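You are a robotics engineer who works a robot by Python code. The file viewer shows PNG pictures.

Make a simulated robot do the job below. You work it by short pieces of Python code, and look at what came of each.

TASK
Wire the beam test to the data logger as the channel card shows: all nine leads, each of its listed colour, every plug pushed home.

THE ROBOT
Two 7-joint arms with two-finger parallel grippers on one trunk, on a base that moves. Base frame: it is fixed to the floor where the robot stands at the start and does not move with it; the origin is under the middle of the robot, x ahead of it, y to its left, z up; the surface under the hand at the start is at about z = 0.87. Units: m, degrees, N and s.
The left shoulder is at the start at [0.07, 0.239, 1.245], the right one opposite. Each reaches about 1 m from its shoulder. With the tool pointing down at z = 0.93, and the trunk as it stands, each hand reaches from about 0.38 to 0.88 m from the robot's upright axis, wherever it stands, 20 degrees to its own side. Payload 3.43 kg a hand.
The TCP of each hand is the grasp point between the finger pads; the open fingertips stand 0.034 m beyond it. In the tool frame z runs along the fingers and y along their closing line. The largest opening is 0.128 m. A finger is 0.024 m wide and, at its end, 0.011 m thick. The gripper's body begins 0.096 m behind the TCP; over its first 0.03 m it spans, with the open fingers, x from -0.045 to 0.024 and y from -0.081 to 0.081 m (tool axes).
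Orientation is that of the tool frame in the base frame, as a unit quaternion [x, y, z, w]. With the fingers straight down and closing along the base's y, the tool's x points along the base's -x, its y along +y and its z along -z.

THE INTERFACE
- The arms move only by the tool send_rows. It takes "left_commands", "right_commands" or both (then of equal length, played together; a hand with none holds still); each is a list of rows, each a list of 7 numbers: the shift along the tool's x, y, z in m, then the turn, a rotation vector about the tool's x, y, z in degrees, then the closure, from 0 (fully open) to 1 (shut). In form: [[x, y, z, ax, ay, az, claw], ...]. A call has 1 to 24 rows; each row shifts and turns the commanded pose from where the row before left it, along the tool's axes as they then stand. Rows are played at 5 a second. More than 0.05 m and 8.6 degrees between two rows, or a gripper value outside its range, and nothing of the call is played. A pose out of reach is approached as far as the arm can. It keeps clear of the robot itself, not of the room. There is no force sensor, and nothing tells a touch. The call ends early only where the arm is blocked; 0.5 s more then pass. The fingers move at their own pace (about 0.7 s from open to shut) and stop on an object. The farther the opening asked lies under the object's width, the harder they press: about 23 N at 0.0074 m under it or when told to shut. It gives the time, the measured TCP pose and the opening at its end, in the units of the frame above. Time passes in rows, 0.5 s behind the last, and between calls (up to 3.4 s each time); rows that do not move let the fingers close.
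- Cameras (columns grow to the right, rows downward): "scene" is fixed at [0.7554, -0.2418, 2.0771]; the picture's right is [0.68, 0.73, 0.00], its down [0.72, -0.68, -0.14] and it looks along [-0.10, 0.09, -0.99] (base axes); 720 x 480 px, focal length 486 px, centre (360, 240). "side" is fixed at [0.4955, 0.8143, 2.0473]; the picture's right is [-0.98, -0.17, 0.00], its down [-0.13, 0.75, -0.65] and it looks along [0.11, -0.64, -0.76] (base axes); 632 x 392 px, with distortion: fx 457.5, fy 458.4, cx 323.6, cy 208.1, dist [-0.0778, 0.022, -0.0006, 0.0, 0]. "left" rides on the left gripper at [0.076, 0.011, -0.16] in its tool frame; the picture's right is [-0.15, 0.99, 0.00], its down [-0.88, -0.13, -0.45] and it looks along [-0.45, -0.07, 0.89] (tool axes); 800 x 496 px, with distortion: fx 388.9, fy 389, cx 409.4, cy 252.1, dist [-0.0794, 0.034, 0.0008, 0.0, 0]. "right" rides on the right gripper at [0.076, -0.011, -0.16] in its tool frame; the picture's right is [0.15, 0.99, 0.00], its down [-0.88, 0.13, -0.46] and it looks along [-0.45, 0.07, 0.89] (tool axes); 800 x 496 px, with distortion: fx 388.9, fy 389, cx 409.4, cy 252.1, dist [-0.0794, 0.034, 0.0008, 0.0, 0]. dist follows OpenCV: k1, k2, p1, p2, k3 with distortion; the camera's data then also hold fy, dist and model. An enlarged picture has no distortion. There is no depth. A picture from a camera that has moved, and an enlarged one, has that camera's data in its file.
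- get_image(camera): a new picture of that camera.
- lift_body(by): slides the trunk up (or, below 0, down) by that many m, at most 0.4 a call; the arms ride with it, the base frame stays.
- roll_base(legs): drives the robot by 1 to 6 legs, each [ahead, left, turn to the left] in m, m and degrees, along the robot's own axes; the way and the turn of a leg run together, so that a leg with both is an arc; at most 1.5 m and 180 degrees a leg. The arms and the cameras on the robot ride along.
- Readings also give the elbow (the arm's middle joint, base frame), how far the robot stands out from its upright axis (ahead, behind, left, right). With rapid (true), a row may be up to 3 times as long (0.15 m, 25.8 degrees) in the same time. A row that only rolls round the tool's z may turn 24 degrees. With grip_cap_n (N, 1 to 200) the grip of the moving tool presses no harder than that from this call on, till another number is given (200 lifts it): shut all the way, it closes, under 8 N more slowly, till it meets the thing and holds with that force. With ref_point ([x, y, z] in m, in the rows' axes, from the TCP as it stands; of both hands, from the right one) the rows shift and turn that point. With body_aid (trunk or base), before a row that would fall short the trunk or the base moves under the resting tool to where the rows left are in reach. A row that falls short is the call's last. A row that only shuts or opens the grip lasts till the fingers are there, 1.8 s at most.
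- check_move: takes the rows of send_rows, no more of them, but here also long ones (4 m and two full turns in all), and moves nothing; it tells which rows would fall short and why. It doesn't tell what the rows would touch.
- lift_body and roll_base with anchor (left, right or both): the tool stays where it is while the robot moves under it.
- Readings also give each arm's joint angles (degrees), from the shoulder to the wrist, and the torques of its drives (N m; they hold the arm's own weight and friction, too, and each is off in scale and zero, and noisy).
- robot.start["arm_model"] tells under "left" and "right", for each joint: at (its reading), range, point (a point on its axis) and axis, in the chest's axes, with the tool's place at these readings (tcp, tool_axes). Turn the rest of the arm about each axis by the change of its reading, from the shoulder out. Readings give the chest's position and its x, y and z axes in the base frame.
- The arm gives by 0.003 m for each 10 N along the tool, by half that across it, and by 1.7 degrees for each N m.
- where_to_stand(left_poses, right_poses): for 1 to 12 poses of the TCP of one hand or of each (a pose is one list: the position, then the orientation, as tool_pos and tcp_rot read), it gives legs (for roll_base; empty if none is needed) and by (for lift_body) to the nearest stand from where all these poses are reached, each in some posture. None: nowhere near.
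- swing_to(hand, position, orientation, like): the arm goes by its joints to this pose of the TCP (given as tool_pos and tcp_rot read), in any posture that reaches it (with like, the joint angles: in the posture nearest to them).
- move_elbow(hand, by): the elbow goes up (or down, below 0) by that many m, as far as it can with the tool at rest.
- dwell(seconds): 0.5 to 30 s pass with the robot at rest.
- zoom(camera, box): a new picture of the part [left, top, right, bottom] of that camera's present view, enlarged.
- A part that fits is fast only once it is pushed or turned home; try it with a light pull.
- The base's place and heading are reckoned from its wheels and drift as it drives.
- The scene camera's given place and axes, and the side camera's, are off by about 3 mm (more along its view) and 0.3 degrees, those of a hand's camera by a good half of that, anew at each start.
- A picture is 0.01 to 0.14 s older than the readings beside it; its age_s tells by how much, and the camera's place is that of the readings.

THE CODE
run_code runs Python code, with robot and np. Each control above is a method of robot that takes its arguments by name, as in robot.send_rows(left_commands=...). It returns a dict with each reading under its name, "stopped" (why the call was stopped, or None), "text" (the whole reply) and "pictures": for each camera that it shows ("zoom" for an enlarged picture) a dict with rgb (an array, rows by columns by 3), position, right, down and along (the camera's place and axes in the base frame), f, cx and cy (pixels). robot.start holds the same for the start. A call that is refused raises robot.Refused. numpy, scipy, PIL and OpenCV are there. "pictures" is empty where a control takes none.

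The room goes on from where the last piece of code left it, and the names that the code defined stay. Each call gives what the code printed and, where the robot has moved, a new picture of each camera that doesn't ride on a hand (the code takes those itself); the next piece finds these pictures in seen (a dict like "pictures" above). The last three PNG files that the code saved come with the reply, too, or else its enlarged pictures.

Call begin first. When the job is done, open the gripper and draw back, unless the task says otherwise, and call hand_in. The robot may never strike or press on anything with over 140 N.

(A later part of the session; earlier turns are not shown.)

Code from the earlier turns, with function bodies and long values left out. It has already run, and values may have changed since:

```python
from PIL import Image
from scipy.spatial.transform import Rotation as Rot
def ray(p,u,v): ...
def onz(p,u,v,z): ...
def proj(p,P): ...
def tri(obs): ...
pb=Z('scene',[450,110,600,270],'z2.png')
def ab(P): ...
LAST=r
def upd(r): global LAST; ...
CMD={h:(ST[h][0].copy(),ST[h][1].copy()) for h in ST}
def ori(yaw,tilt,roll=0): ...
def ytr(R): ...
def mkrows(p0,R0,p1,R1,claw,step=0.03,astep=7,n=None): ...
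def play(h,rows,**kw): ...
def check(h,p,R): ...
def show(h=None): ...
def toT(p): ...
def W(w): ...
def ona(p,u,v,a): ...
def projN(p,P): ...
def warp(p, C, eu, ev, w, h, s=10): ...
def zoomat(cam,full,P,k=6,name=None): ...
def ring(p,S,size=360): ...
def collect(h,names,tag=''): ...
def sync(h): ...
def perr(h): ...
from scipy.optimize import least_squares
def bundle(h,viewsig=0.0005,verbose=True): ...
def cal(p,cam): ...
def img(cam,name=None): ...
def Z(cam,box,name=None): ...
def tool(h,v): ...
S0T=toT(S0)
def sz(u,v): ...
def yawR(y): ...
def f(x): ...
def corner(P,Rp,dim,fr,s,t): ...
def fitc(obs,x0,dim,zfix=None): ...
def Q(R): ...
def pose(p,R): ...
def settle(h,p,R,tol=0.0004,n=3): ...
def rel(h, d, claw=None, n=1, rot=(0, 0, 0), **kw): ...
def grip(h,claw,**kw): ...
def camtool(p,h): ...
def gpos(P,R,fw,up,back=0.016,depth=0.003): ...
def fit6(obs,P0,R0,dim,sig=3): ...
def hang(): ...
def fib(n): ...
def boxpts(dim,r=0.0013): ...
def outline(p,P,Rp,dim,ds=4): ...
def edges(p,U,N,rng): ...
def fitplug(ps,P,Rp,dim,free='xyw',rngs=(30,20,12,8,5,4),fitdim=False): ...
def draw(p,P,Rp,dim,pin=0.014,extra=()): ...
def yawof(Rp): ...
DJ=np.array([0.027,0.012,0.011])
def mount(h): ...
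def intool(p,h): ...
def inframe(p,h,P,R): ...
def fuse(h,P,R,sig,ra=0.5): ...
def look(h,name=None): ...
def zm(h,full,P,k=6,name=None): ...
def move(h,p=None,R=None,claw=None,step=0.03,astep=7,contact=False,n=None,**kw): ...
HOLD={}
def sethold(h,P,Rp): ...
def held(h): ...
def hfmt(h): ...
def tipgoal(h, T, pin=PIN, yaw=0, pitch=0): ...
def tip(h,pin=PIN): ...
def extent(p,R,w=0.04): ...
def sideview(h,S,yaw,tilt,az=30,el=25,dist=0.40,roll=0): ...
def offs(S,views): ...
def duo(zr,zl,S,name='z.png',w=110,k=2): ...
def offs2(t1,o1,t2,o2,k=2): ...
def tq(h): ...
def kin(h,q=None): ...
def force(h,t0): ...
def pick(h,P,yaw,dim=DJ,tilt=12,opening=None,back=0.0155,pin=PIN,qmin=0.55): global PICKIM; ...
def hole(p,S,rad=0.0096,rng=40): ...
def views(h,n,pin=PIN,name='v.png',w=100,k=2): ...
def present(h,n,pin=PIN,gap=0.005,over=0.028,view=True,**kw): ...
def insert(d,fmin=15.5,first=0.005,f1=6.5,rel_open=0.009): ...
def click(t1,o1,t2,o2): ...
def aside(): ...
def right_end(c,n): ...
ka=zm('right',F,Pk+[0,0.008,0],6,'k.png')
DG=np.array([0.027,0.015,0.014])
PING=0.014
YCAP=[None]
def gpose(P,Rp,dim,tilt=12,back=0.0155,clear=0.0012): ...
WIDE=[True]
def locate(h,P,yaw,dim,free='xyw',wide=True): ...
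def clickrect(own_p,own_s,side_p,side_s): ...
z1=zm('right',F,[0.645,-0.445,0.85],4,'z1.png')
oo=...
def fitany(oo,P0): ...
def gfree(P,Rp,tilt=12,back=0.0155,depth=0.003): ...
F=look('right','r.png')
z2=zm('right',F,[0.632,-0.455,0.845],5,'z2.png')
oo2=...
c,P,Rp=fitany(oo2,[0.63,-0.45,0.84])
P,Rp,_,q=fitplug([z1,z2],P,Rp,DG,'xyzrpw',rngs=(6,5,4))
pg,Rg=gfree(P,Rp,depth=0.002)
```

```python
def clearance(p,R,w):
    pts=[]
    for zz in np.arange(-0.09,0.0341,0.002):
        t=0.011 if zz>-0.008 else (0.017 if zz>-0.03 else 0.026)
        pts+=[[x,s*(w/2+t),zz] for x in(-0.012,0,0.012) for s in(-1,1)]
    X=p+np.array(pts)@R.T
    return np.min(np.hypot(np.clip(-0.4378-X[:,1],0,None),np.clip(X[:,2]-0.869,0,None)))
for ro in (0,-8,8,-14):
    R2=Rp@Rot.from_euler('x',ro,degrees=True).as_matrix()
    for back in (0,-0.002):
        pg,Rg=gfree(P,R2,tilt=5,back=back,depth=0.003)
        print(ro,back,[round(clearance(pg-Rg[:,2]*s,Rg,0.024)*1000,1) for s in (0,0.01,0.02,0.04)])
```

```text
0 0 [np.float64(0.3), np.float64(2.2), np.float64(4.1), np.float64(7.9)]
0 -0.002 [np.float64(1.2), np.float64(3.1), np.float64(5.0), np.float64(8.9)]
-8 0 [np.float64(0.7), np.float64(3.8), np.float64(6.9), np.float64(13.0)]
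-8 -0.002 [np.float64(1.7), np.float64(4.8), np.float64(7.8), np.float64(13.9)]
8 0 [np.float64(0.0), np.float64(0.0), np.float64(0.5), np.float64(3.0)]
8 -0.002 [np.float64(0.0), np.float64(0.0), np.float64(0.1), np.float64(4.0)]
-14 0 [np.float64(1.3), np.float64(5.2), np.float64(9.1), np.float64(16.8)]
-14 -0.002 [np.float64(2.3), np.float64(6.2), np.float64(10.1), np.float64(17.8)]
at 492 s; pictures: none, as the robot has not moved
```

```python
R2=Rp@Rot.from_euler('x',-10,degrees=True).as_matrix()
pg,Rg=gfree(P,R2,tilt=5,back=-0.002,depth=0.003);pg=pg+Rg[:,1]*0.002
print(clearance(pg,Rg,0.025))
move('right',pg-Rg[:,2]*0.035,Rg,claw=W(0.025),step=0.012,astep=5)
F=look('right');z=zm('right',F,P,5)
Pn,Rn,_,q=fitplug([z],P,Rp,DG,'xy',rngs=(12,8,5,4));print(Pn-P,q)
pg=pg+(Pn-P);print(clearance(pg,Rg,0.025))
move('right',pg,Rg,step=0.005);show('right')
F=look('right');z=zm('right',F,P,4)
Image.fromarray(draw(z,Pn,Rp,DG)).save('z.png')
```

```text
0.0030701539372129383
[-0.0001  0.0009  0.0003] 0.8074866310160428
0.0021407837064948976
right [ 0.6093 -0.4754  0.8548] [-143.72  -47.86   10.5 ] cmd [ 0.6095 -0.4758  0.8554] [-143.7   -47.83   10.68] w 0.0249 q [97.4, 87.2, -136.0, 97.4, -26.4, 11.7, -92.9] elb [ 0.1863 -0.5774  1.2254]
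at 496 s; pictures: scene, side, z.png
```

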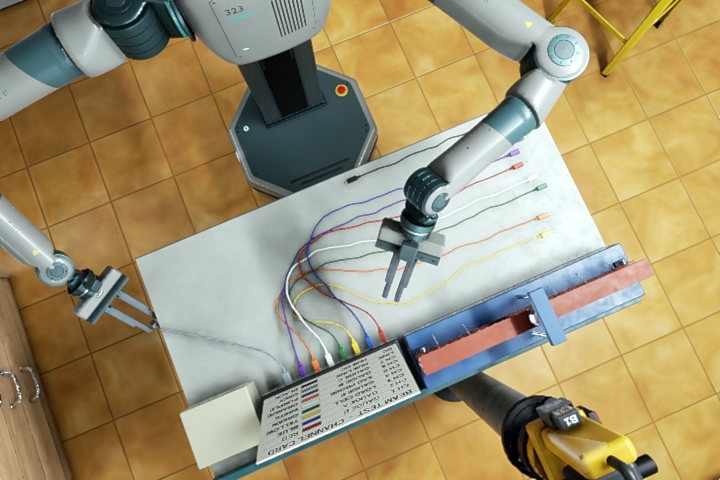

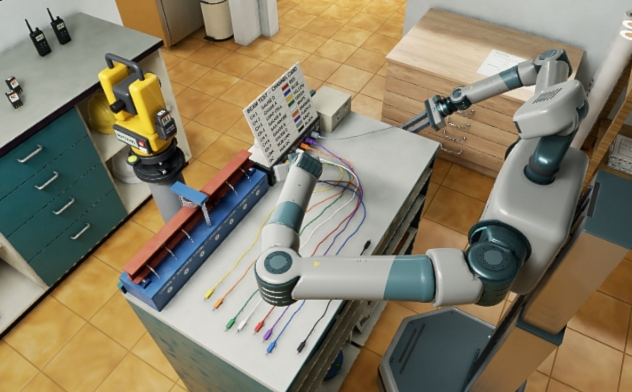

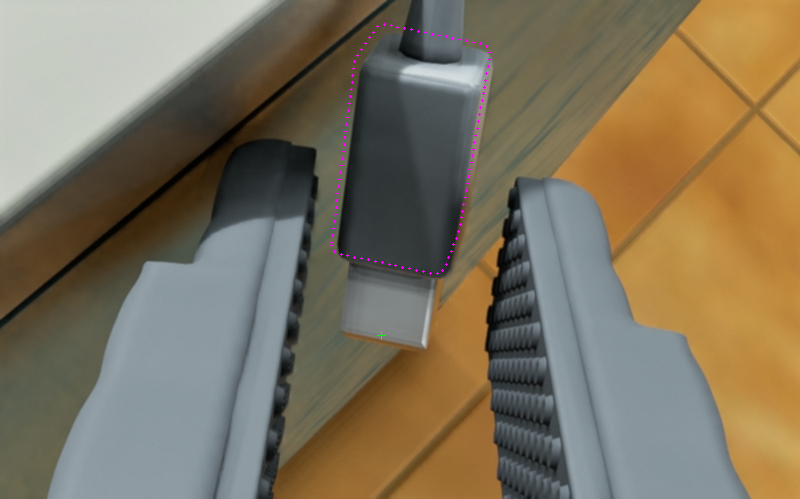

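```python
h='right'
grip(h,W(0.019));grip(h,1.0);print(LAST['right_gripper_width'])
HOLD[h]=(Rg.T@(Pn-CMD[h][0])*[1,0,1],ori(0,5).T)
move(h,CMD[h][0]+[0,-0.003,0.02],step=0.005)
move(h,CMD[h][0]+[0.005,0.0,0.06],step=0.01)
def pluggoal(h,P,yaw):
    R=yawR(yaw)@HOLD[h][1].T;return np.array(P)-R@HOLD[h][0],R
move(h,*pluggoal(h,[0.655,-0.41,0.93],-115),step=0.01,astep=4)
move(h,*pluggoal(h,[0.675,-0.375,0.895],-90),step=0.008,astep=4)
show(h)
F=look(h);z=zm(h,F,held(h)[0]-held(h)[1][:,0]*0.008,5)
Pb,Rb,_,q=fitplug([z],*held(h),DG,'xzp',rngs=(15,10,8,5,4));print(Pb-held(h)[0],Rb[:,0],q)
Image.fromarray(draw(z,*held(h),DG)).save('z.png')
```

```text
0.0139
right [ 0.674  -0.3746  0.9264] [-89.92   5.13   0.33] cmd [ 0.6745 -0.3745  0.926 ] [-89.98   5.04   0.1 ] w 0.0139 q [104.3, 57.6, -124.3, 94.3, -88.5, 69.8, -55.1] elb [ 0.3877 -0.4958  1.2883]
[ 0.     -0.0003 -0.0012] [ 0.0041 -0.9891 -0.147 ] 0.6325581395348837
at 507 s; pictures: scene, side, z.png
```

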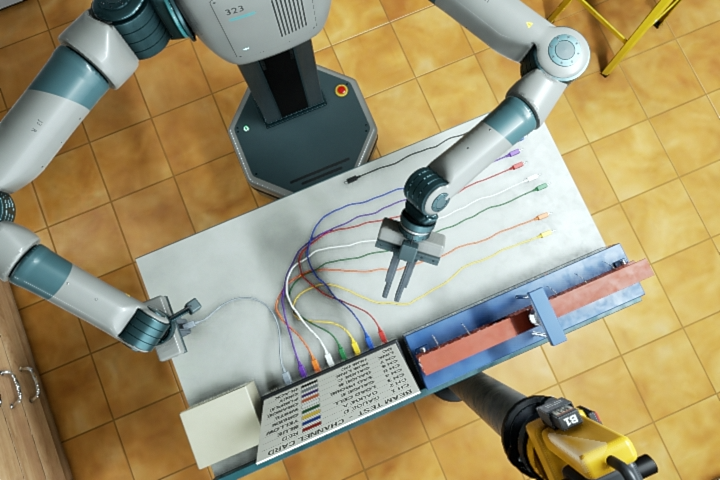

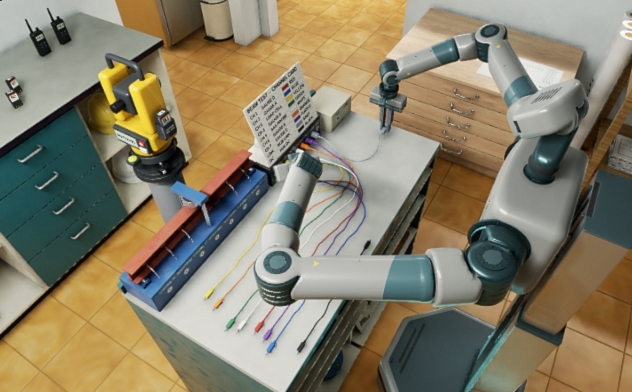

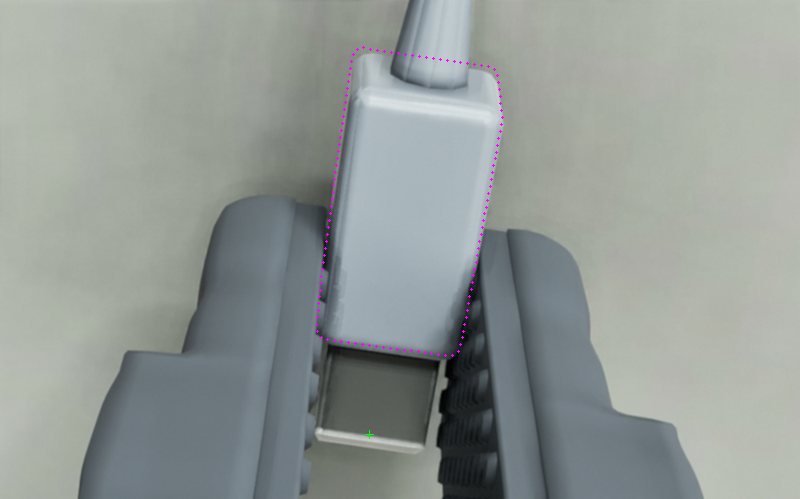

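```python
sethold(h,Pb,Rb);print(hfmt(h))
move(h,*pluggoal(h,[0.675,-0.372,0.884],-90),step=0.005,astep=3)
ta=tq(h)
move(h,*pluggoal(h,[0.675,-0.372,0.8763],-90),step=0.002,contact=True);print(force(h,ta));show(h)
grip(h,W(0.024))
move(h,CMD[h][0]+[0,0,0.04],step=0.01)
move(h,*gpose(np.array([0.675,-0.372,0.915]),yawR(-90),DG),claw=W(0.04))
P,Rp,q,z=locate(h,np.array([0.675,-0.372,0.8755]),-90,DG,wide=False);print(P,yawof(Rp),q)
Image.fromarray(draw(z,P,Rp,DG)).save('z.png')
```

```text
hold [ 1.81 -0.   31.64] mm, pitch 13.46, yaw -0.00
[ 1.6  2.2 -7.2]
right [ 0.6749 -0.3672  0.9106] [-89.91  13.32  -0.2 ] cmd [ 0.675  -0.3664  0.9075] [-90.    13.46   0.  ] w 0.0139 q [102.1, 53.6, -124.5, 95.8, -95.7, 73.5, -47.3] elb [ 0.4148 -0.4774  1.2827]
[ 0.6735 -0.3725  0.8755] -93.14599151338258 0.2102803738317757
at 513 s; pictures: scene, side, z.png
```

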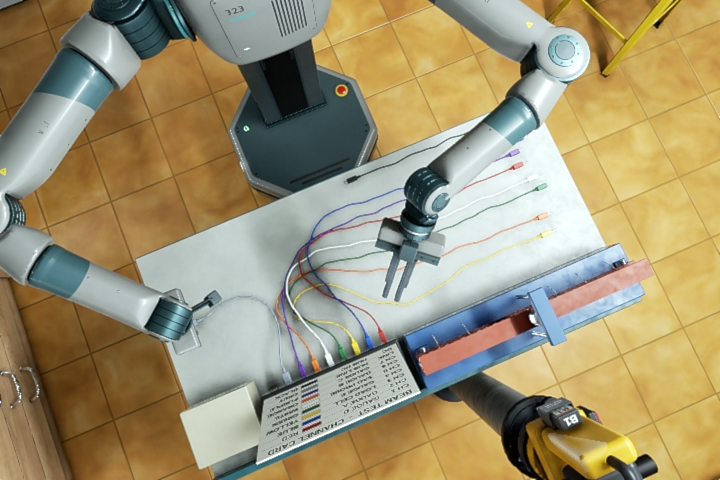

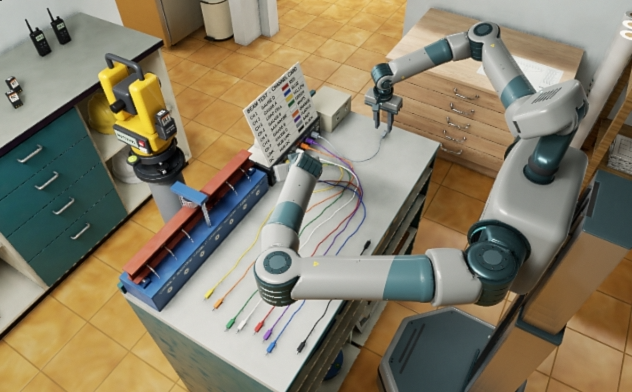

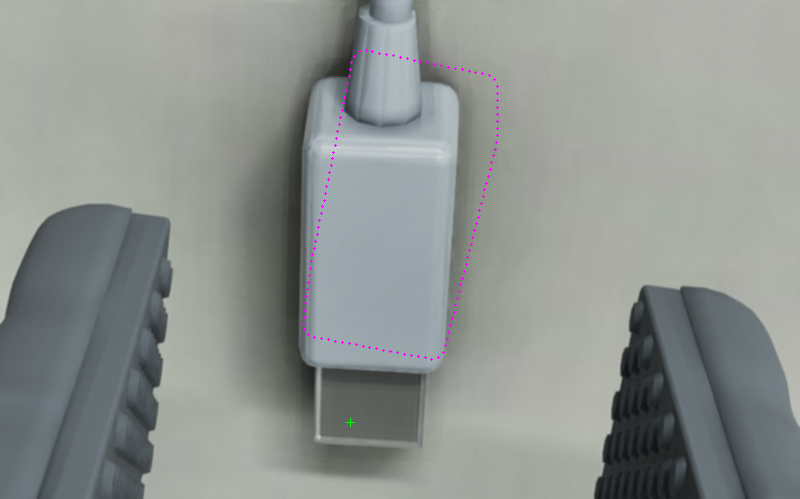

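```python
P,Rp,_,q=fitplug([z],P+[0.0003,-0.002,0],yawR(-83),DG,'xyw',rngs=(12,8,5,4));print(P,yawof(Rp),q)
WIDE[0]=False
pick(h,P,yawof(Rp),dim=DG,opening=0.026,pin=PING,qmin=0.5)
WIDE[0]=True
Image.fromarray(PICKIM).save('pick.png')
move(h,[0.72,-0.33,0.96],ori(-30,12),step=0.012,astep=5)
present(h,'HLINK',pin=PING,over=0.02,gap=0.004)
```

```text
[ 0.6737 -0.3753  0.8755] -84.46895974363758 0.8490566037735849
seen [ 0.673  -0.3754  0.8755] -84.6 0.8
dz 2.1 0.7 hold [-15.68   0.19  33.67] mm, pitch 12.23, yaw 0.33 0.84
width 0.0141
model tip-hole [-3.63 -0.19 -0.56] marks [205. 136.] [558. 184.] hole shift [0.  0.  0.6]
at 528 s; pictures: scene, side, pick.png, v.png
```

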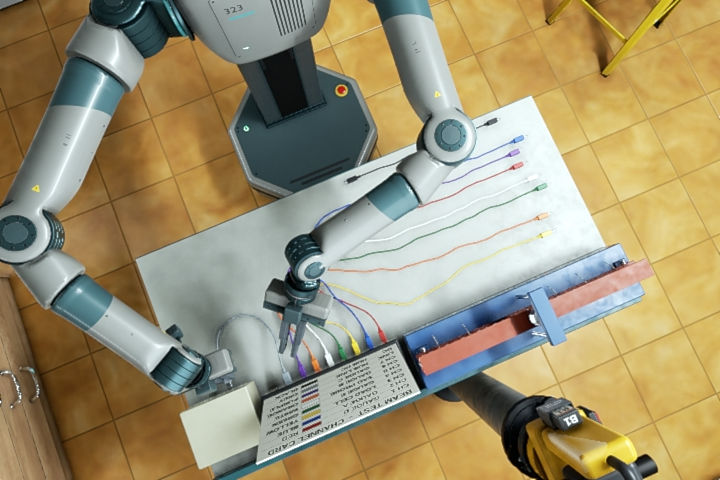

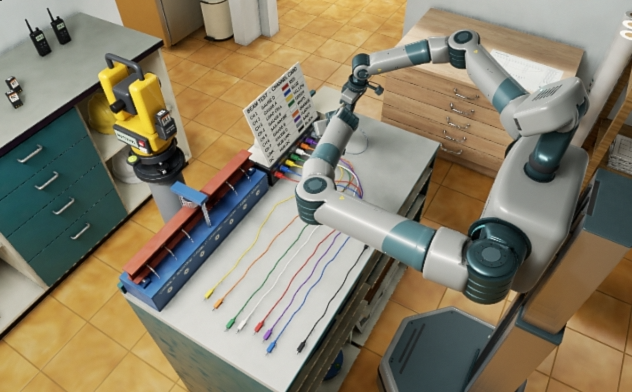

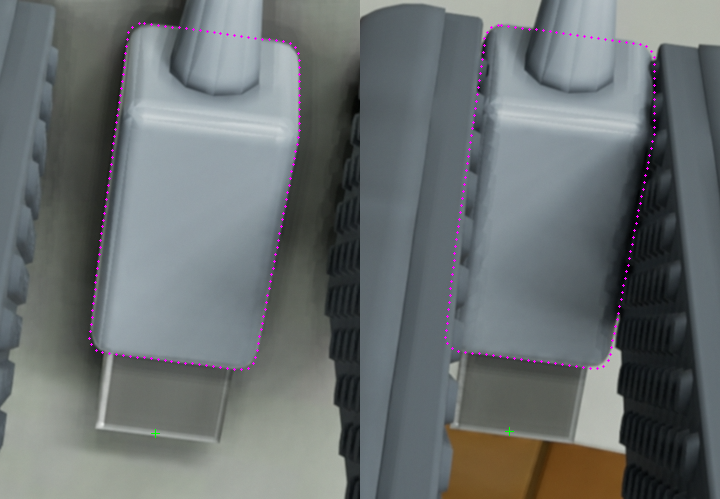

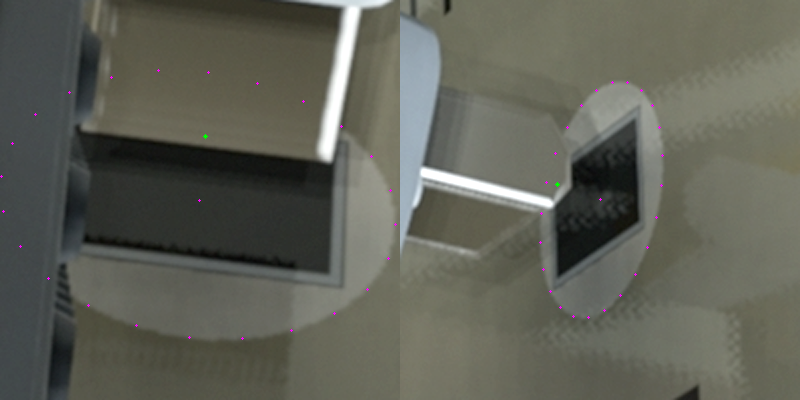

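```python
d=clickrect([((1,1),(333,163)),((-1,1),(82,130))],[((1,1),(331,274))],
            [((1,1),(554,207)),((-1,1),(477,256)),((1,-1),(553,115))],[((1,1),(639,221)),((-1,1),(558,280)),((1,-1),(637,111))])
insert(d,first=0.006,f1=7.5)
```

```text
tip-hole [-4.74 -0.3   0.59] res [ 1.1 -0.1 -1.2  0.4  0.1 -0.3  0.1 -0.8  0.7  2.1 -1.  -1.7  0.7 -0.7 -0.3 -1.1 -0.3  2.2]
6.0:[2.7, -0.0, -0.7] 10.0:[5.4, 0.4, -0.8] 14.0:[10.9, -0.0, -1.3] 16.0:[9.5, 0.6, -1.3] 18.0:[10.1, -0.4, -0.7] 19.5:[14.3, -1.2, -1.2] 21.0:[17.8, -0.6, -1.9]
at rest [ 4.9  0.8 -0.7]
at 538 s; pictures: scene, side, done_HLINK.png
```

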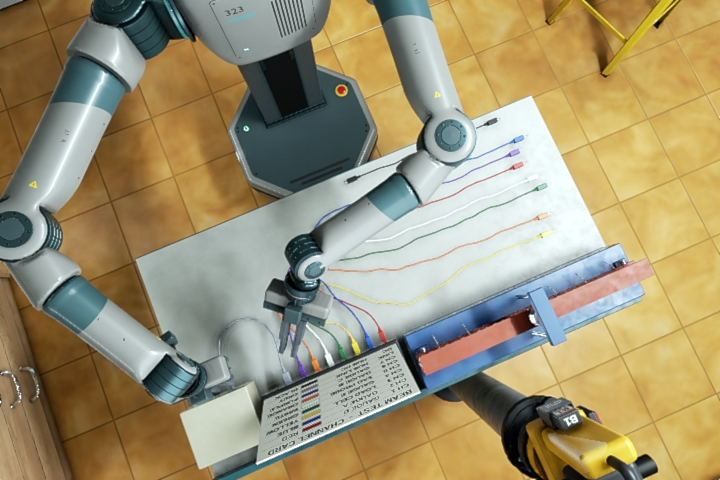

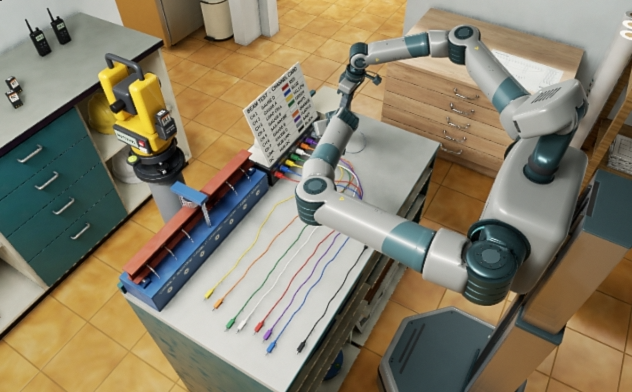

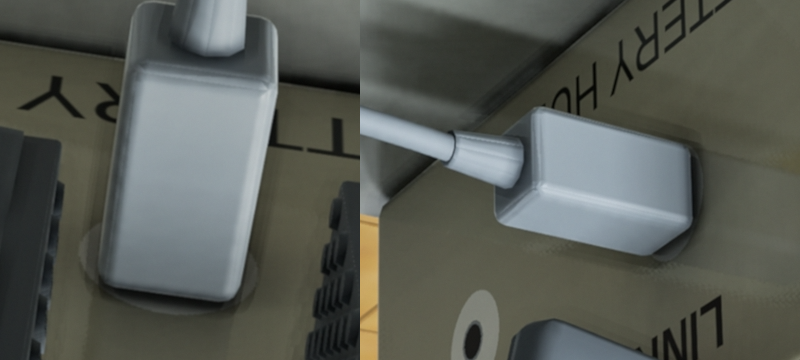

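```python
move('left',[0.76,0.10,1.07],ori(-40,47))
move('left',[0.70,0.45,1.08],ori(0,25))
move(h,[0.74,-0.30,1.02],ori(0,12))
move(h,[0.55,0.02,1.02],ori(-60,12))
move(h,[0.489,0.158,0.95],ori(-90,12),claw=W(0.04));show(h)
F=look(h);kb=zm(h,F,[0.489,0.14,0.875],6)
P0=np.array([0.4894,0.132,0.8745]);DK=np.array([0.027,0.012,0.012])
P,Rp,q,z=locate(h,P0,-90,DK);print(P,yawof(Rp),q)
P,Rp,dm,q=fitplug([ka,kb],P,Rp,DK,'xyzw',rngs=(15,10,8,5,4),fitdim=True);print(P,yawof(Rp),dm,q)
Image.fromarray(np.hstack([draw(ka,P,Rp,dm,0.0095)[:,150:650],draw(kb,P,Rp,dm,0.0095)[:,220:580]])).save('z.png')
```

```text
right [0.4896 0.1579 0.952 ] [-90.11  11.79   0.05] cmd [0.4894 0.1579 0.9515] [-90.03  11.94   0.01] w 0.04 q [102.7, -2.9, -111.3, 110.3, -81.1, 76.4, 18.7] elb [ 0.5599 -0.0977  1.3214]
[0.4896 0.1264 0.8745] -88.78660749954834 0.6363636363636364
[0.4895 0.1258 0.8727] -89.77018297508772 [0.0285 0.0116 0.0136] 0.7914438502673797
at 552 s; pictures: scene, side, z.png
```

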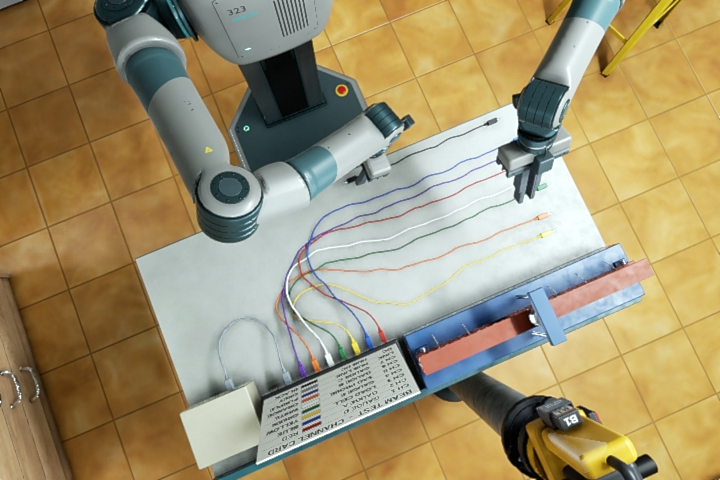

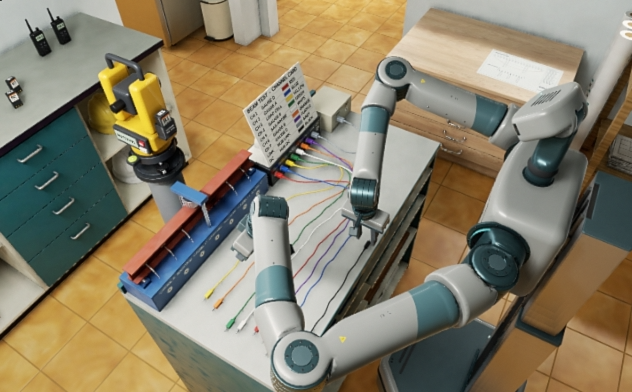

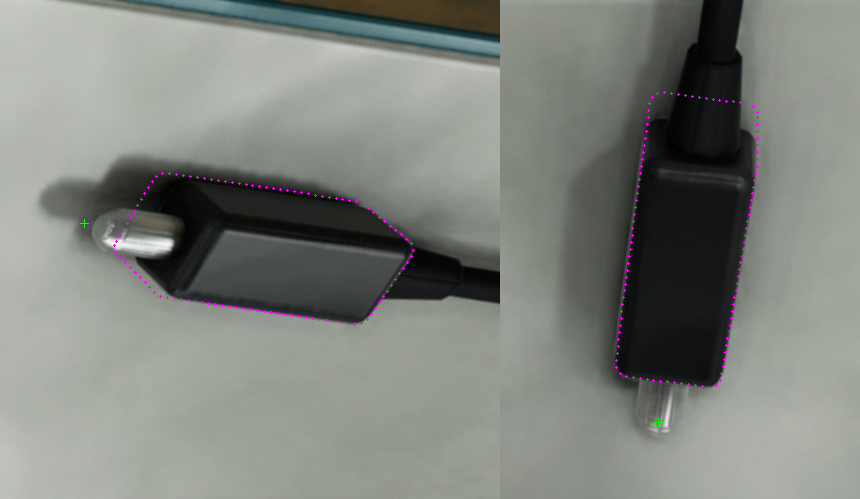

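```python
print(tri([(ka,375,229),(kb,336,379)]),tri([(ka,565,248),(kb,364,167)]),tri([(ka,323,297),(kb,441,387)]),tri([(ka,341,179),(kb,336,379)]))
P,Rp,dm,q=fitplug([ka,kb],[0.4895,0.1275,0.8745],yawR(-89.7),[0.027,0.011,0.011],'xyzw',rngs=(8,6,5,4),fitdim=True);print(P,yawof(Rp),dm,q)
print(Rp.T@(tri([(ka,250,229),(kb,379,430)])[0]-P))
Image.fromarray(np.hstack([draw(ka,P,Rp,dm,0.0095)[:,150:650],draw(kb,P,Rp,dm,0.0095)[:,220:580]])).save('z.png')
```

```text
(array([0.4839, 0.1273, 0.8817]), [0.0002, 0.0002]) (array([0.4835, 0.1525, 0.8804]), [0.0001, 0.0001]) (array([0.4948, 0.1273, 0.8801]), [0.0004, 0.0004]) (array([0.4824, 0.1239, 0.8756]), [0.0016, 0.0016])
[0.4895 0.1276 0.8734] -89.80101290460563 [0.0267 0.0117 0.012 ] 0.7252124645892352
[ 0.0107 -0.0002  0.0016]
at 552 s; pictures: z.png
```

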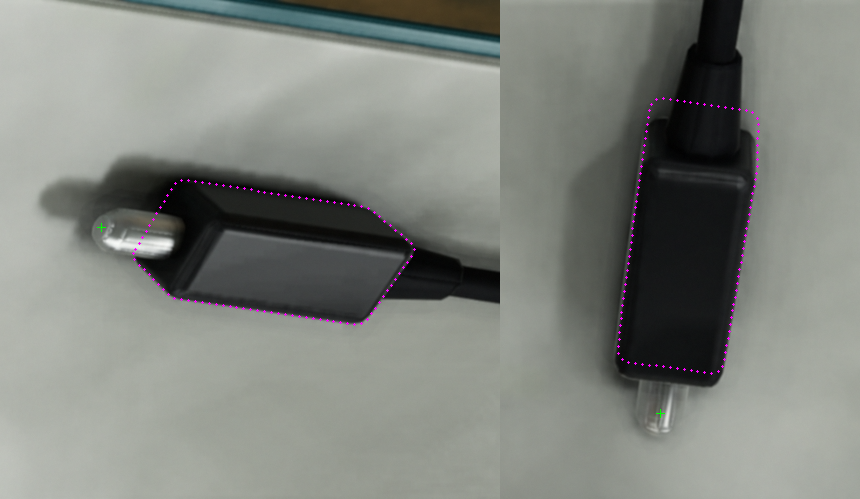

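```python
P,Rp,dm,q=fitplug([ka,kb],[0.4895,0.1272,0.8755],yawR(-89.7),[0.0265,0.012,0.011],'xyzw',rngs=(8,6,5,4),fitdim=True);print(P,yawof(Rp),dm,q)
print(Rp.T@(tri([(ka,250,229),(kb,379,430)])[0]-P))
DK=np.array([0.0265,0.012,0.011]);PINK=0.0105
WIDE[0]=False
pick(h,[0.4895,0.1262,0],-89.7,dim=DK,opening=0.026,pin=PINK,qmin=0.5)
WIDE[0]=True
Image.fromarray(PICKIM).save('pick.png')
move(h,[0.515,0.06,0.925],ori(-85,12),step=0.01)
move(h,[0.52,-0.15,0.925],ori(-90,12),step=0.012)
move(h,[0.52,-0.35,0.925],ori(-90,12),step=0.012)
show(h)
```

```text
[0.4894 0.1258 0.8756] -89.69632751321046 [0.0284 0.0117 0.0077] 0.7089337175792507
[ 0.0088 -0.0002 -0.0006]
seen [0.4892 0.1256 0.874 ] -89.4 0.71
Traceback (most recent call last):
  File "code75", line 6, in <module>
    pick(h,[0.4895,0.1262,0],-89.7,dim=DK,opening=0.026,pin=PINK,qmin=0.5)
    ~~~~^^^^^^^^^^^^^^^^^^^^^^^^^^^^^^^^^^^^^^^^^^^^^^^^^^^^^^^^^^^^^^^^^^
  File "code47", line 31, in pick
    if q<qmin or abs(dz)>0.004: Image.fromarray(draw(z,Pa,Ra,dim,pin)).save('bad.png');raise RuntimeError('poor fit %s %s'%(q,dz))
                                                                                       ^^^^^^^^^^^^^^^^^^^^^^^^^^^^^^^^^^^^^^^^^^^
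RuntimeError: poor fit 0.8291457286432161 -0.004549460044853015
at 554 s; pictures: scene, side, bad.png
```

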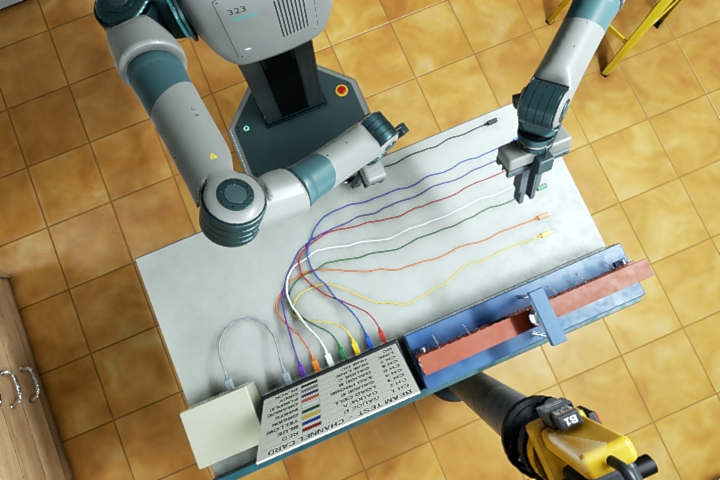

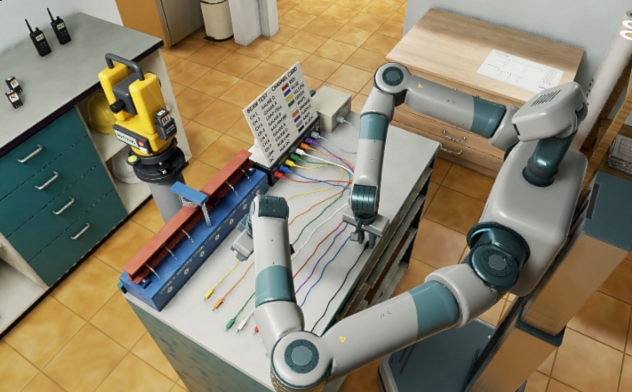

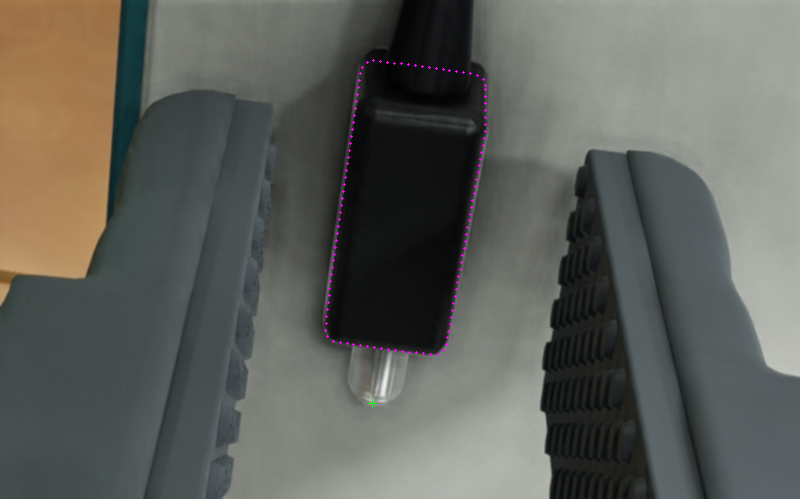

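```python
_fitplug=fitplug
NOZ=[False]
def fitplug(ps,P,Rp,dim,free='xyw',**kw): return _fitplug(ps,P,Rp,dim,free.replace('z','') if NOZ[0] else free,**kw)
DK=DJ.copy();PINK=0.0095
WIDE[0]=False;NOZ[0]=True
pick(h,[0.4895,0.1262,0],-89.7,dim=DK,opening=0.026,pin=PINK,qmin=0.5)
WIDE[0]=True;NOZ[0]=False
Image.fromarray(PICKIM).save('pick.png')
move(h,[0.515,0.06,0.925],ori(-85,12),step=0.01)
move(h,[0.52,-0.15,0.925],ori(-90,12),step=0.012)
move(h,[0.52,-0.35,0.925],ori(-90,12),step=0.012)
show(h)
```

```text
seen [0.4889 0.1255 0.874 ] -89.2 0.72
dz 0.0 0.0 hold [-15.14   0.26  35.9 ] mm, pitch 12.08, yaw -0.61 0.83
width 0.0108
right [ 0.5215 -0.3512  0.9246] [-89.94  12.02   0.15] cmd [ 0.5211 -0.3509  0.9247] [-89.98  12.     0.05] w 0.0108 q [104.7, 70.6, -122.6, 126.0, -104.5, 81.8, -33.2] elb [ 0.3068 -0.545   1.2661]
at 570 s; pictures: scene, side, pick.png
```

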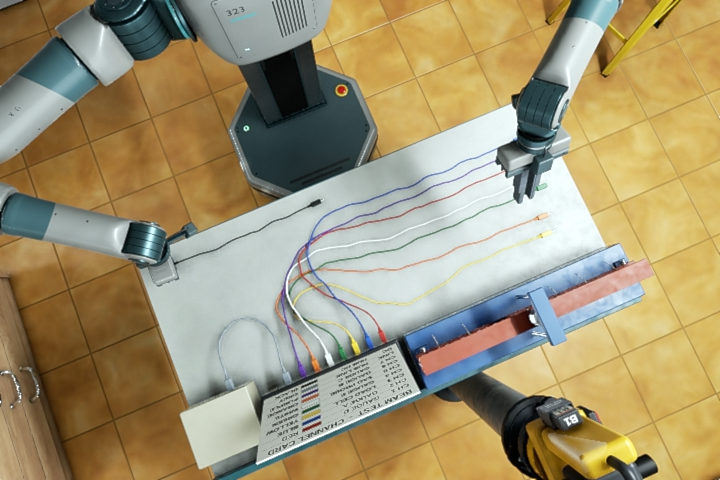

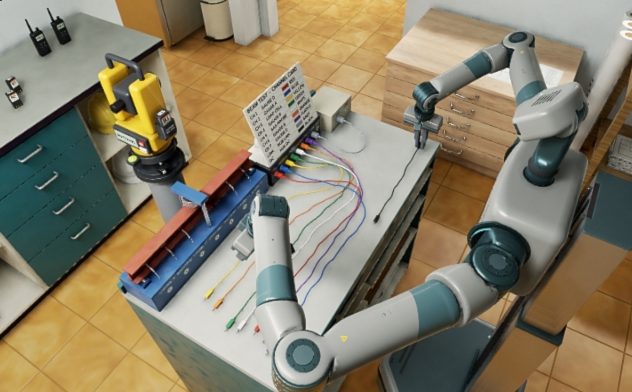

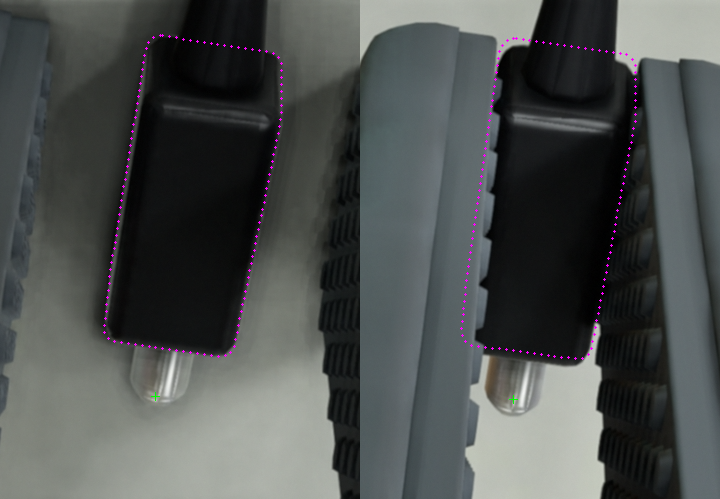

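```python
move(h,[0.60,-0.332,0.92],ori(-80,12),step=0.008)
move(h,[0.60,-0.332,0.9068],ori(-80,12),step=0.004)
KR=held(h)[0].copy();print(KR)
grip(h,W(0.026))
move(h,CMD[h][0]+[0,0,0.07],step=0.012)
move(h,[0.55,-0.15,1.0],ori(0,12))
move(h,[0.508,0.015,0.955],ori(84,12),claw=W(0.04));show(h)
sc=Z('scene',[290,180,350,220],'z1.png')
F=look(h,'r.png')
```

```text
[ 0.6036 -0.354   0.8748]
right [0.5056 0.0159 0.9556] [83.77 12.09 -0.33] cmd [0.506  0.0157 0.9555] [83.93 12.03 -0.1 ] w 0.0399 q [102.1, 31.8, -115.2, 132.3, -99.2, 57.6, -163.0] elb [ 0.5136 -0.3493  1.3105]
at 583 s; pictures: scene, side, z1.png, r.png
```

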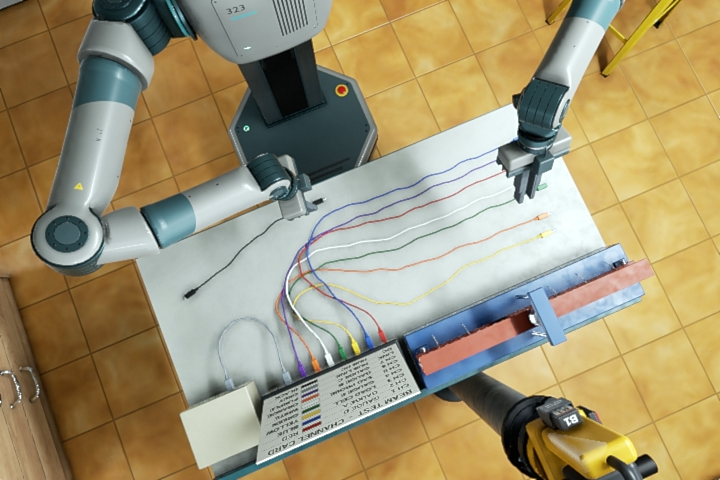

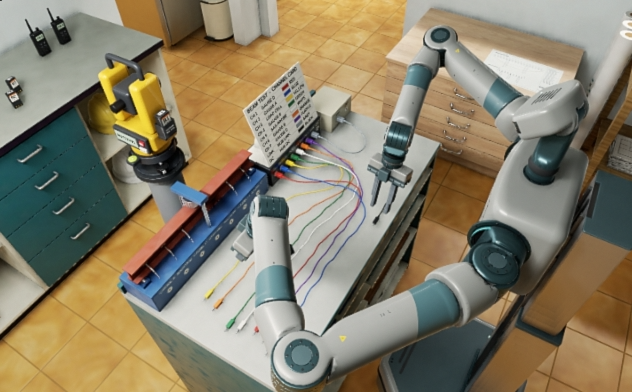

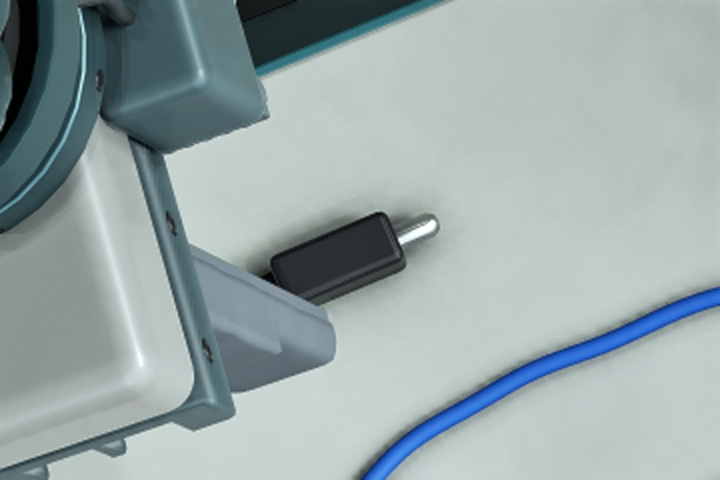

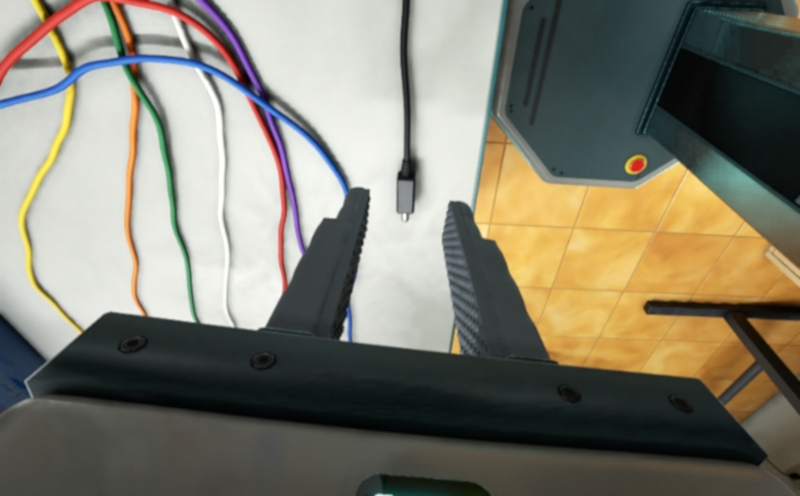

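```python
P0=onz(F,405,212,0.879);print(P0)
YCAP[0]=89;NOZ[0]=True
pick(h,P0,90,dim=DK,opening=0.026,pin=PINK,qmin=0.5)
YCAP[0]=None;NOZ[0]=False
Image.fromarray(PICKIM).save('pick.png')
move(h,[0.60,0.0,0.99],ori(70,12),step=0.012,astep=4)
move(h,[0.72,-0.05,1.01],ori(45,12),step=0.012,astep=4)
move(h,[0.79,-0.14,1.0],ori(20,12),step=0.012,astep=4)
move(h,[0.82,-0.215,0.985],ori(0,12),step=0.012,astep=4)
present(h,'DC',pin=PINK,over=0.03)
```

```text
[0.5095 0.049  0.879 ]
seen [0.5097 0.0515 0.874 ] 90.8 0.8
dz 0.0 0.0 hold [-16.17   0.47  36.06] mm, pitch 12.09, yaw 2.03 0.79
width 0.011
model tip-hole [-4.94 -0.19 -1.47] marks [211. 103.] [541. 171.] hole shift [0.  0.2 1.3]
at 608 s; pictures: scene, side, pick.png, v.png
```

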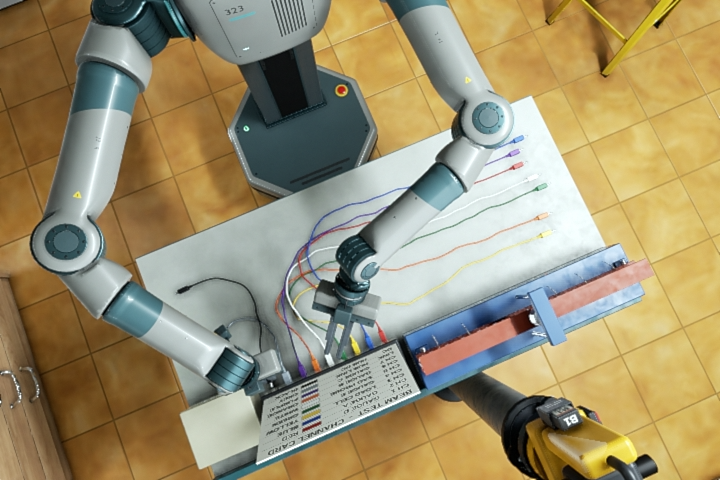

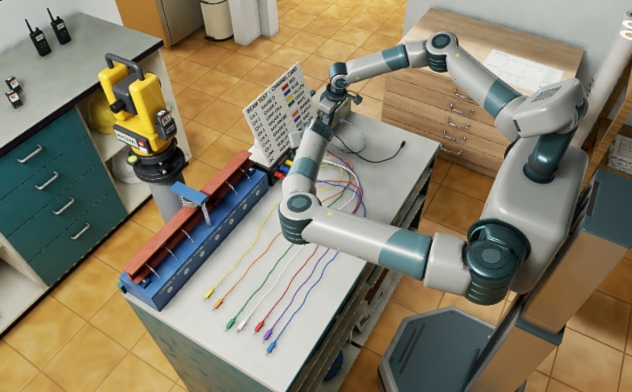

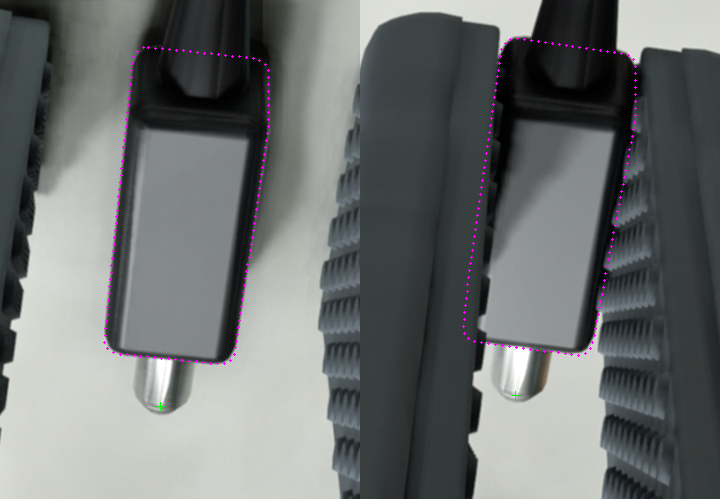

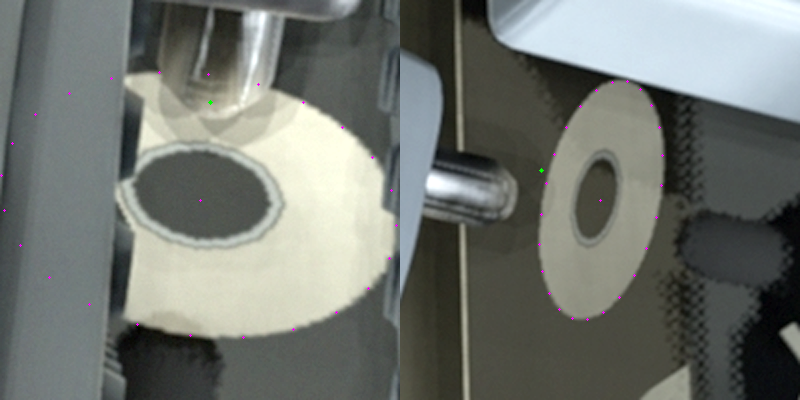

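```python
insert(click((212,95),(201,195),(509,194),(596,197)),first=0.0045,f1=7)
```

```text
tip-hole [-7.37 -0.36  1.32] minus model [-2.43 -0.17  2.78] res [-0.   0.1 -0.1 -0.1]
4.5:[4.1, 1.2, 0.2] 5.5:[5.6, 1.3, -0.0] 9.5:[11.6, 1.0, -2.4] 11.5:[9.8, 1.2, -3.5] 13.5:[10.4, 1.1, -1.2] 15.0:[12.7, 1.4, -0.9] 16.5:[15.1, 1.2, -1.4] 18.0:[20.8, 1.0, -2.4]
at rest [ 2.7  1.3 -1.3]
at 617 s; pictures: scene, side, done_DC.png
```

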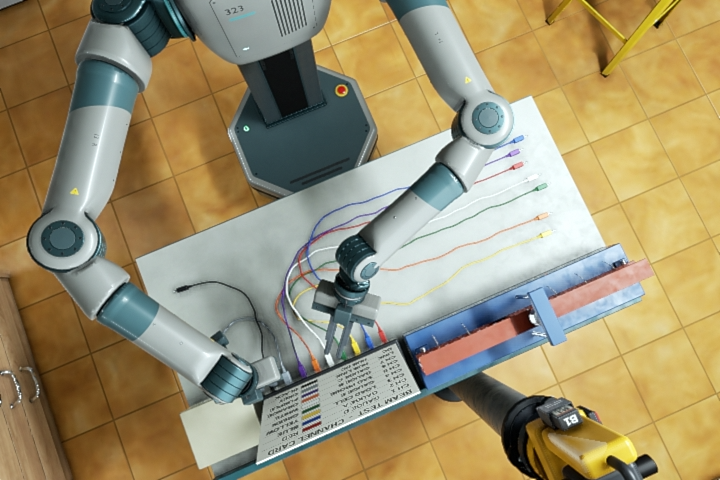

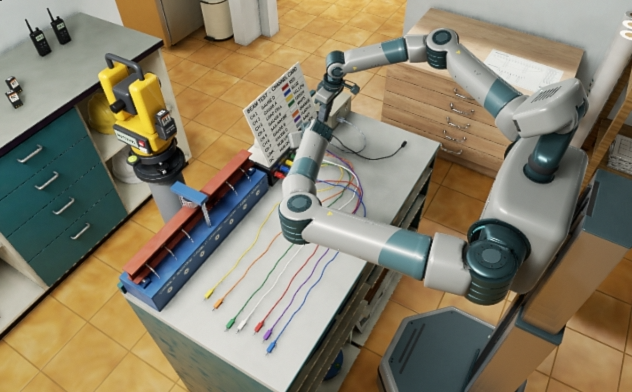

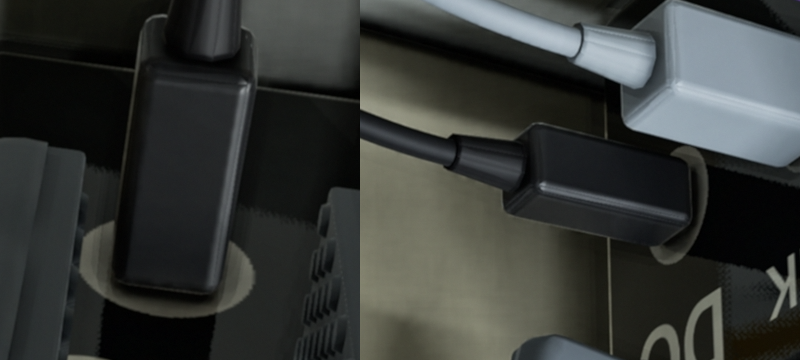

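```python
zs=Z('scene',[160,272,208,304])
a,b=onz(S0T,177.5,290,0.879),onz(S0T,189,286.5,0.879);yw=np.degrees(np.arctan2(*(a-b)[1::-1]));print(a,yw)
move(h,[0.78,-0.26,1.02],ori(-10,12))
move(h,[0.60,-0.33,1.0],ori(-80,12))
NOZ[0]=True
pick(h,a+[0.001,-0.002,0],yw,dim=DK,opening=0.028,pin=PINK,qmin=0.55)
NOZ[0]=False
Image.fromarray(PICKIM).save('pick.png')
move(h,[0.68,-0.385,0.965],ori(-45,12),step=0.012,astep=4)
move(h,[0.76,-0.39,0.965],ori(0,12),step=0.012,astep=4)
present(h,'HDC',pin=PINK,over=0.015,gap=0.004);show()
```

```text
[ 0.5802 -0.363   0.879 ] -95.79925460692138
seen [ 0.5812 -0.3682  0.874 ] -94.2 0.84
dz 0.0 0.0 hold [-15.35   0.02  35.3 ] mm, pitch 11.99, yaw 0.08 0.61
width 0.011
model tip-hole [-3.39 -0.37  0.33] marks [201. 150.] [560. 195.] hole shift [0.  0.4 0. ]
left [ 0.8041 -0.2031  1.0177] [-40.26  46.79  -0.02] cmd [ 0.8049 -0.2033  1.0182] [-40.23  46.75  -0.04] w 0.0149 q [85.7, -9.2, -93.0, 66.8, -126.9, 50.5, -130.6] elb [0.554  0.2299 1.2072]
right [ 0.8182 -0.3873  0.9464] [ 0.09 12.28  0.43] cmd [ 0.8175 -0.3869  0.9455] [ 0.15 12.17  0.29] w 0.011 q [98.3, 48.9, -116.0, 69.2, -81.4, 61.8, -161.3] elb [ 0.4411 -0.452   1.2704]
at 638 s; pictures: scene, side, pick.png, v.png
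```

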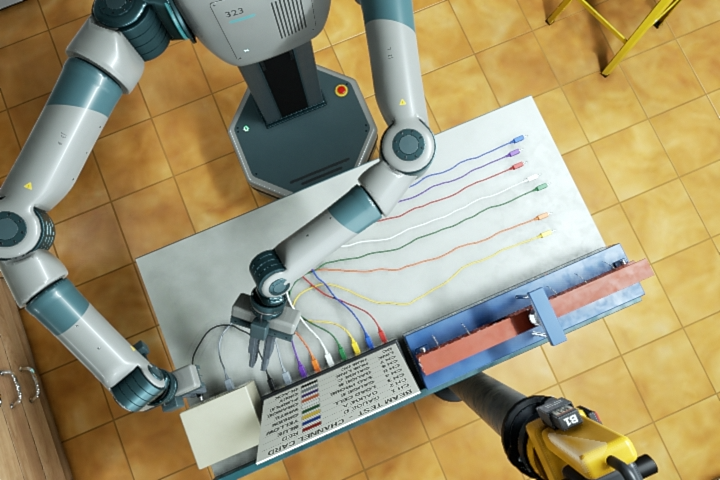

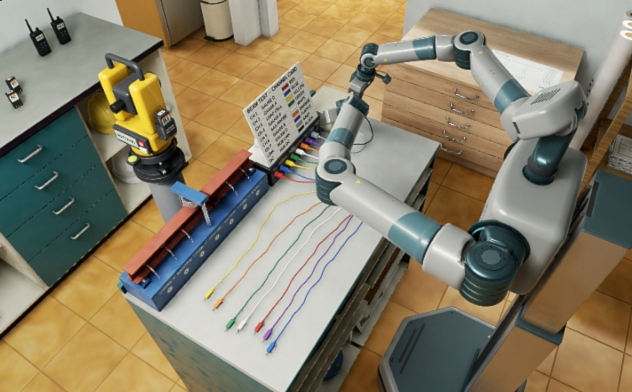

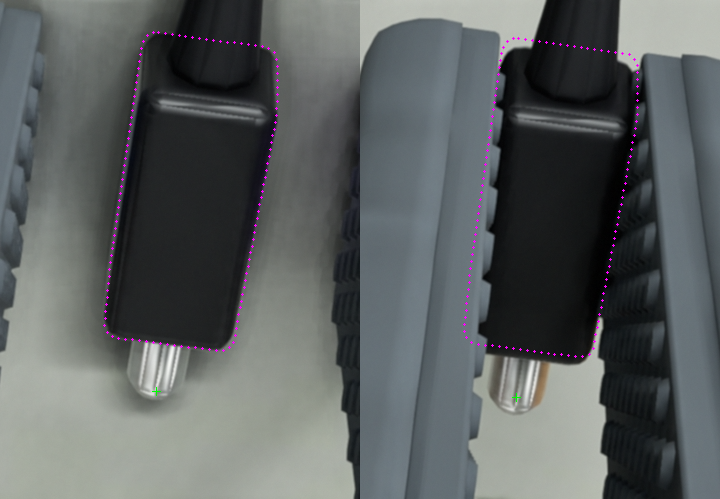

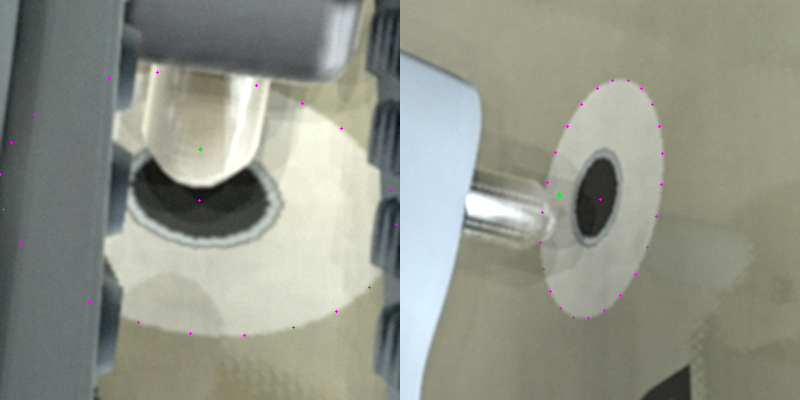

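```python
insert(click((199,166),(202,195),(549,218),(596,197)),first=0.0045,f1=7)
move('left',[0.76,0.0,1.07],ori(-40,47))
move('right',[0.72,-0.33,1.06],ori(0,15))
move('left',[0.66,0.30,1.12],ori(0,20))
pbT=toT(pb)
PLf={}
for c,(f_,r_) in dict(blue=((360,78),(329,90)),purple=((348,119),(316,131)),red=((356,159),(325,171)),white=((401,195),(370,206)),green=((430,221),(399,233)),orange=((437,309),(405,320)),yellow=((442,363),(410,375))).items():
    a,b=onz(pbT,*f_,0.879),onz(pbT,*r_,0.879);PLf[c]=(a,np.degrees(np.arctan2(*(a-b)[1::-1])));print(c,PLf[c])
z=Z('scene',[450,110,600,270],'z2.png')
```

```text
tip-hole [-3.85 -0.55  2.48] minus model [-0.46 -0.18  2.15] res [ 0. -0.  0.  0.]
4.5:[3.3, 0.6, -0.6] 5.5:[4.9, 0.9, -1.4] 9.5:[9.6, -0.1, -1.7] 11.5:[8.7, 0.6, -2.3] 13.5:[9.0, 0.9, -2.6] 15.0:[11.7, 0.7, -2.2] 16.5:[14.9, 0.1, -2.7] 18.0:[17.8, 0.4, -3.2]
at rest [ 3.1  2.8 -1.8]
blue (array([0.5571, 0.593 , 0.879 ]), np.float64(88.66383206227518))
purple (array([0.5859, 0.5679, 0.879 ]), np.float64(87.99349978798449))
red (array([0.6203, 0.559 , 0.879 ]), np.float64(88.51601624556993))
white (array([0.6635, 0.5805, 0.879 ]), np.float64(86.81265114995256))
green (array([0.6934, 0.5932, 0.879 ]), np.float64(88.34971688745743))
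orange (array([0.7637, 0.5656, 0.879 ]), np.float64(86.04188776190097))
yellow (array([0.8065, 0.5493, 0.879 ]), np.float64(87.49679237792564))
at 655 s; pictures: scene, side, done_HDC.png, z2.png
```

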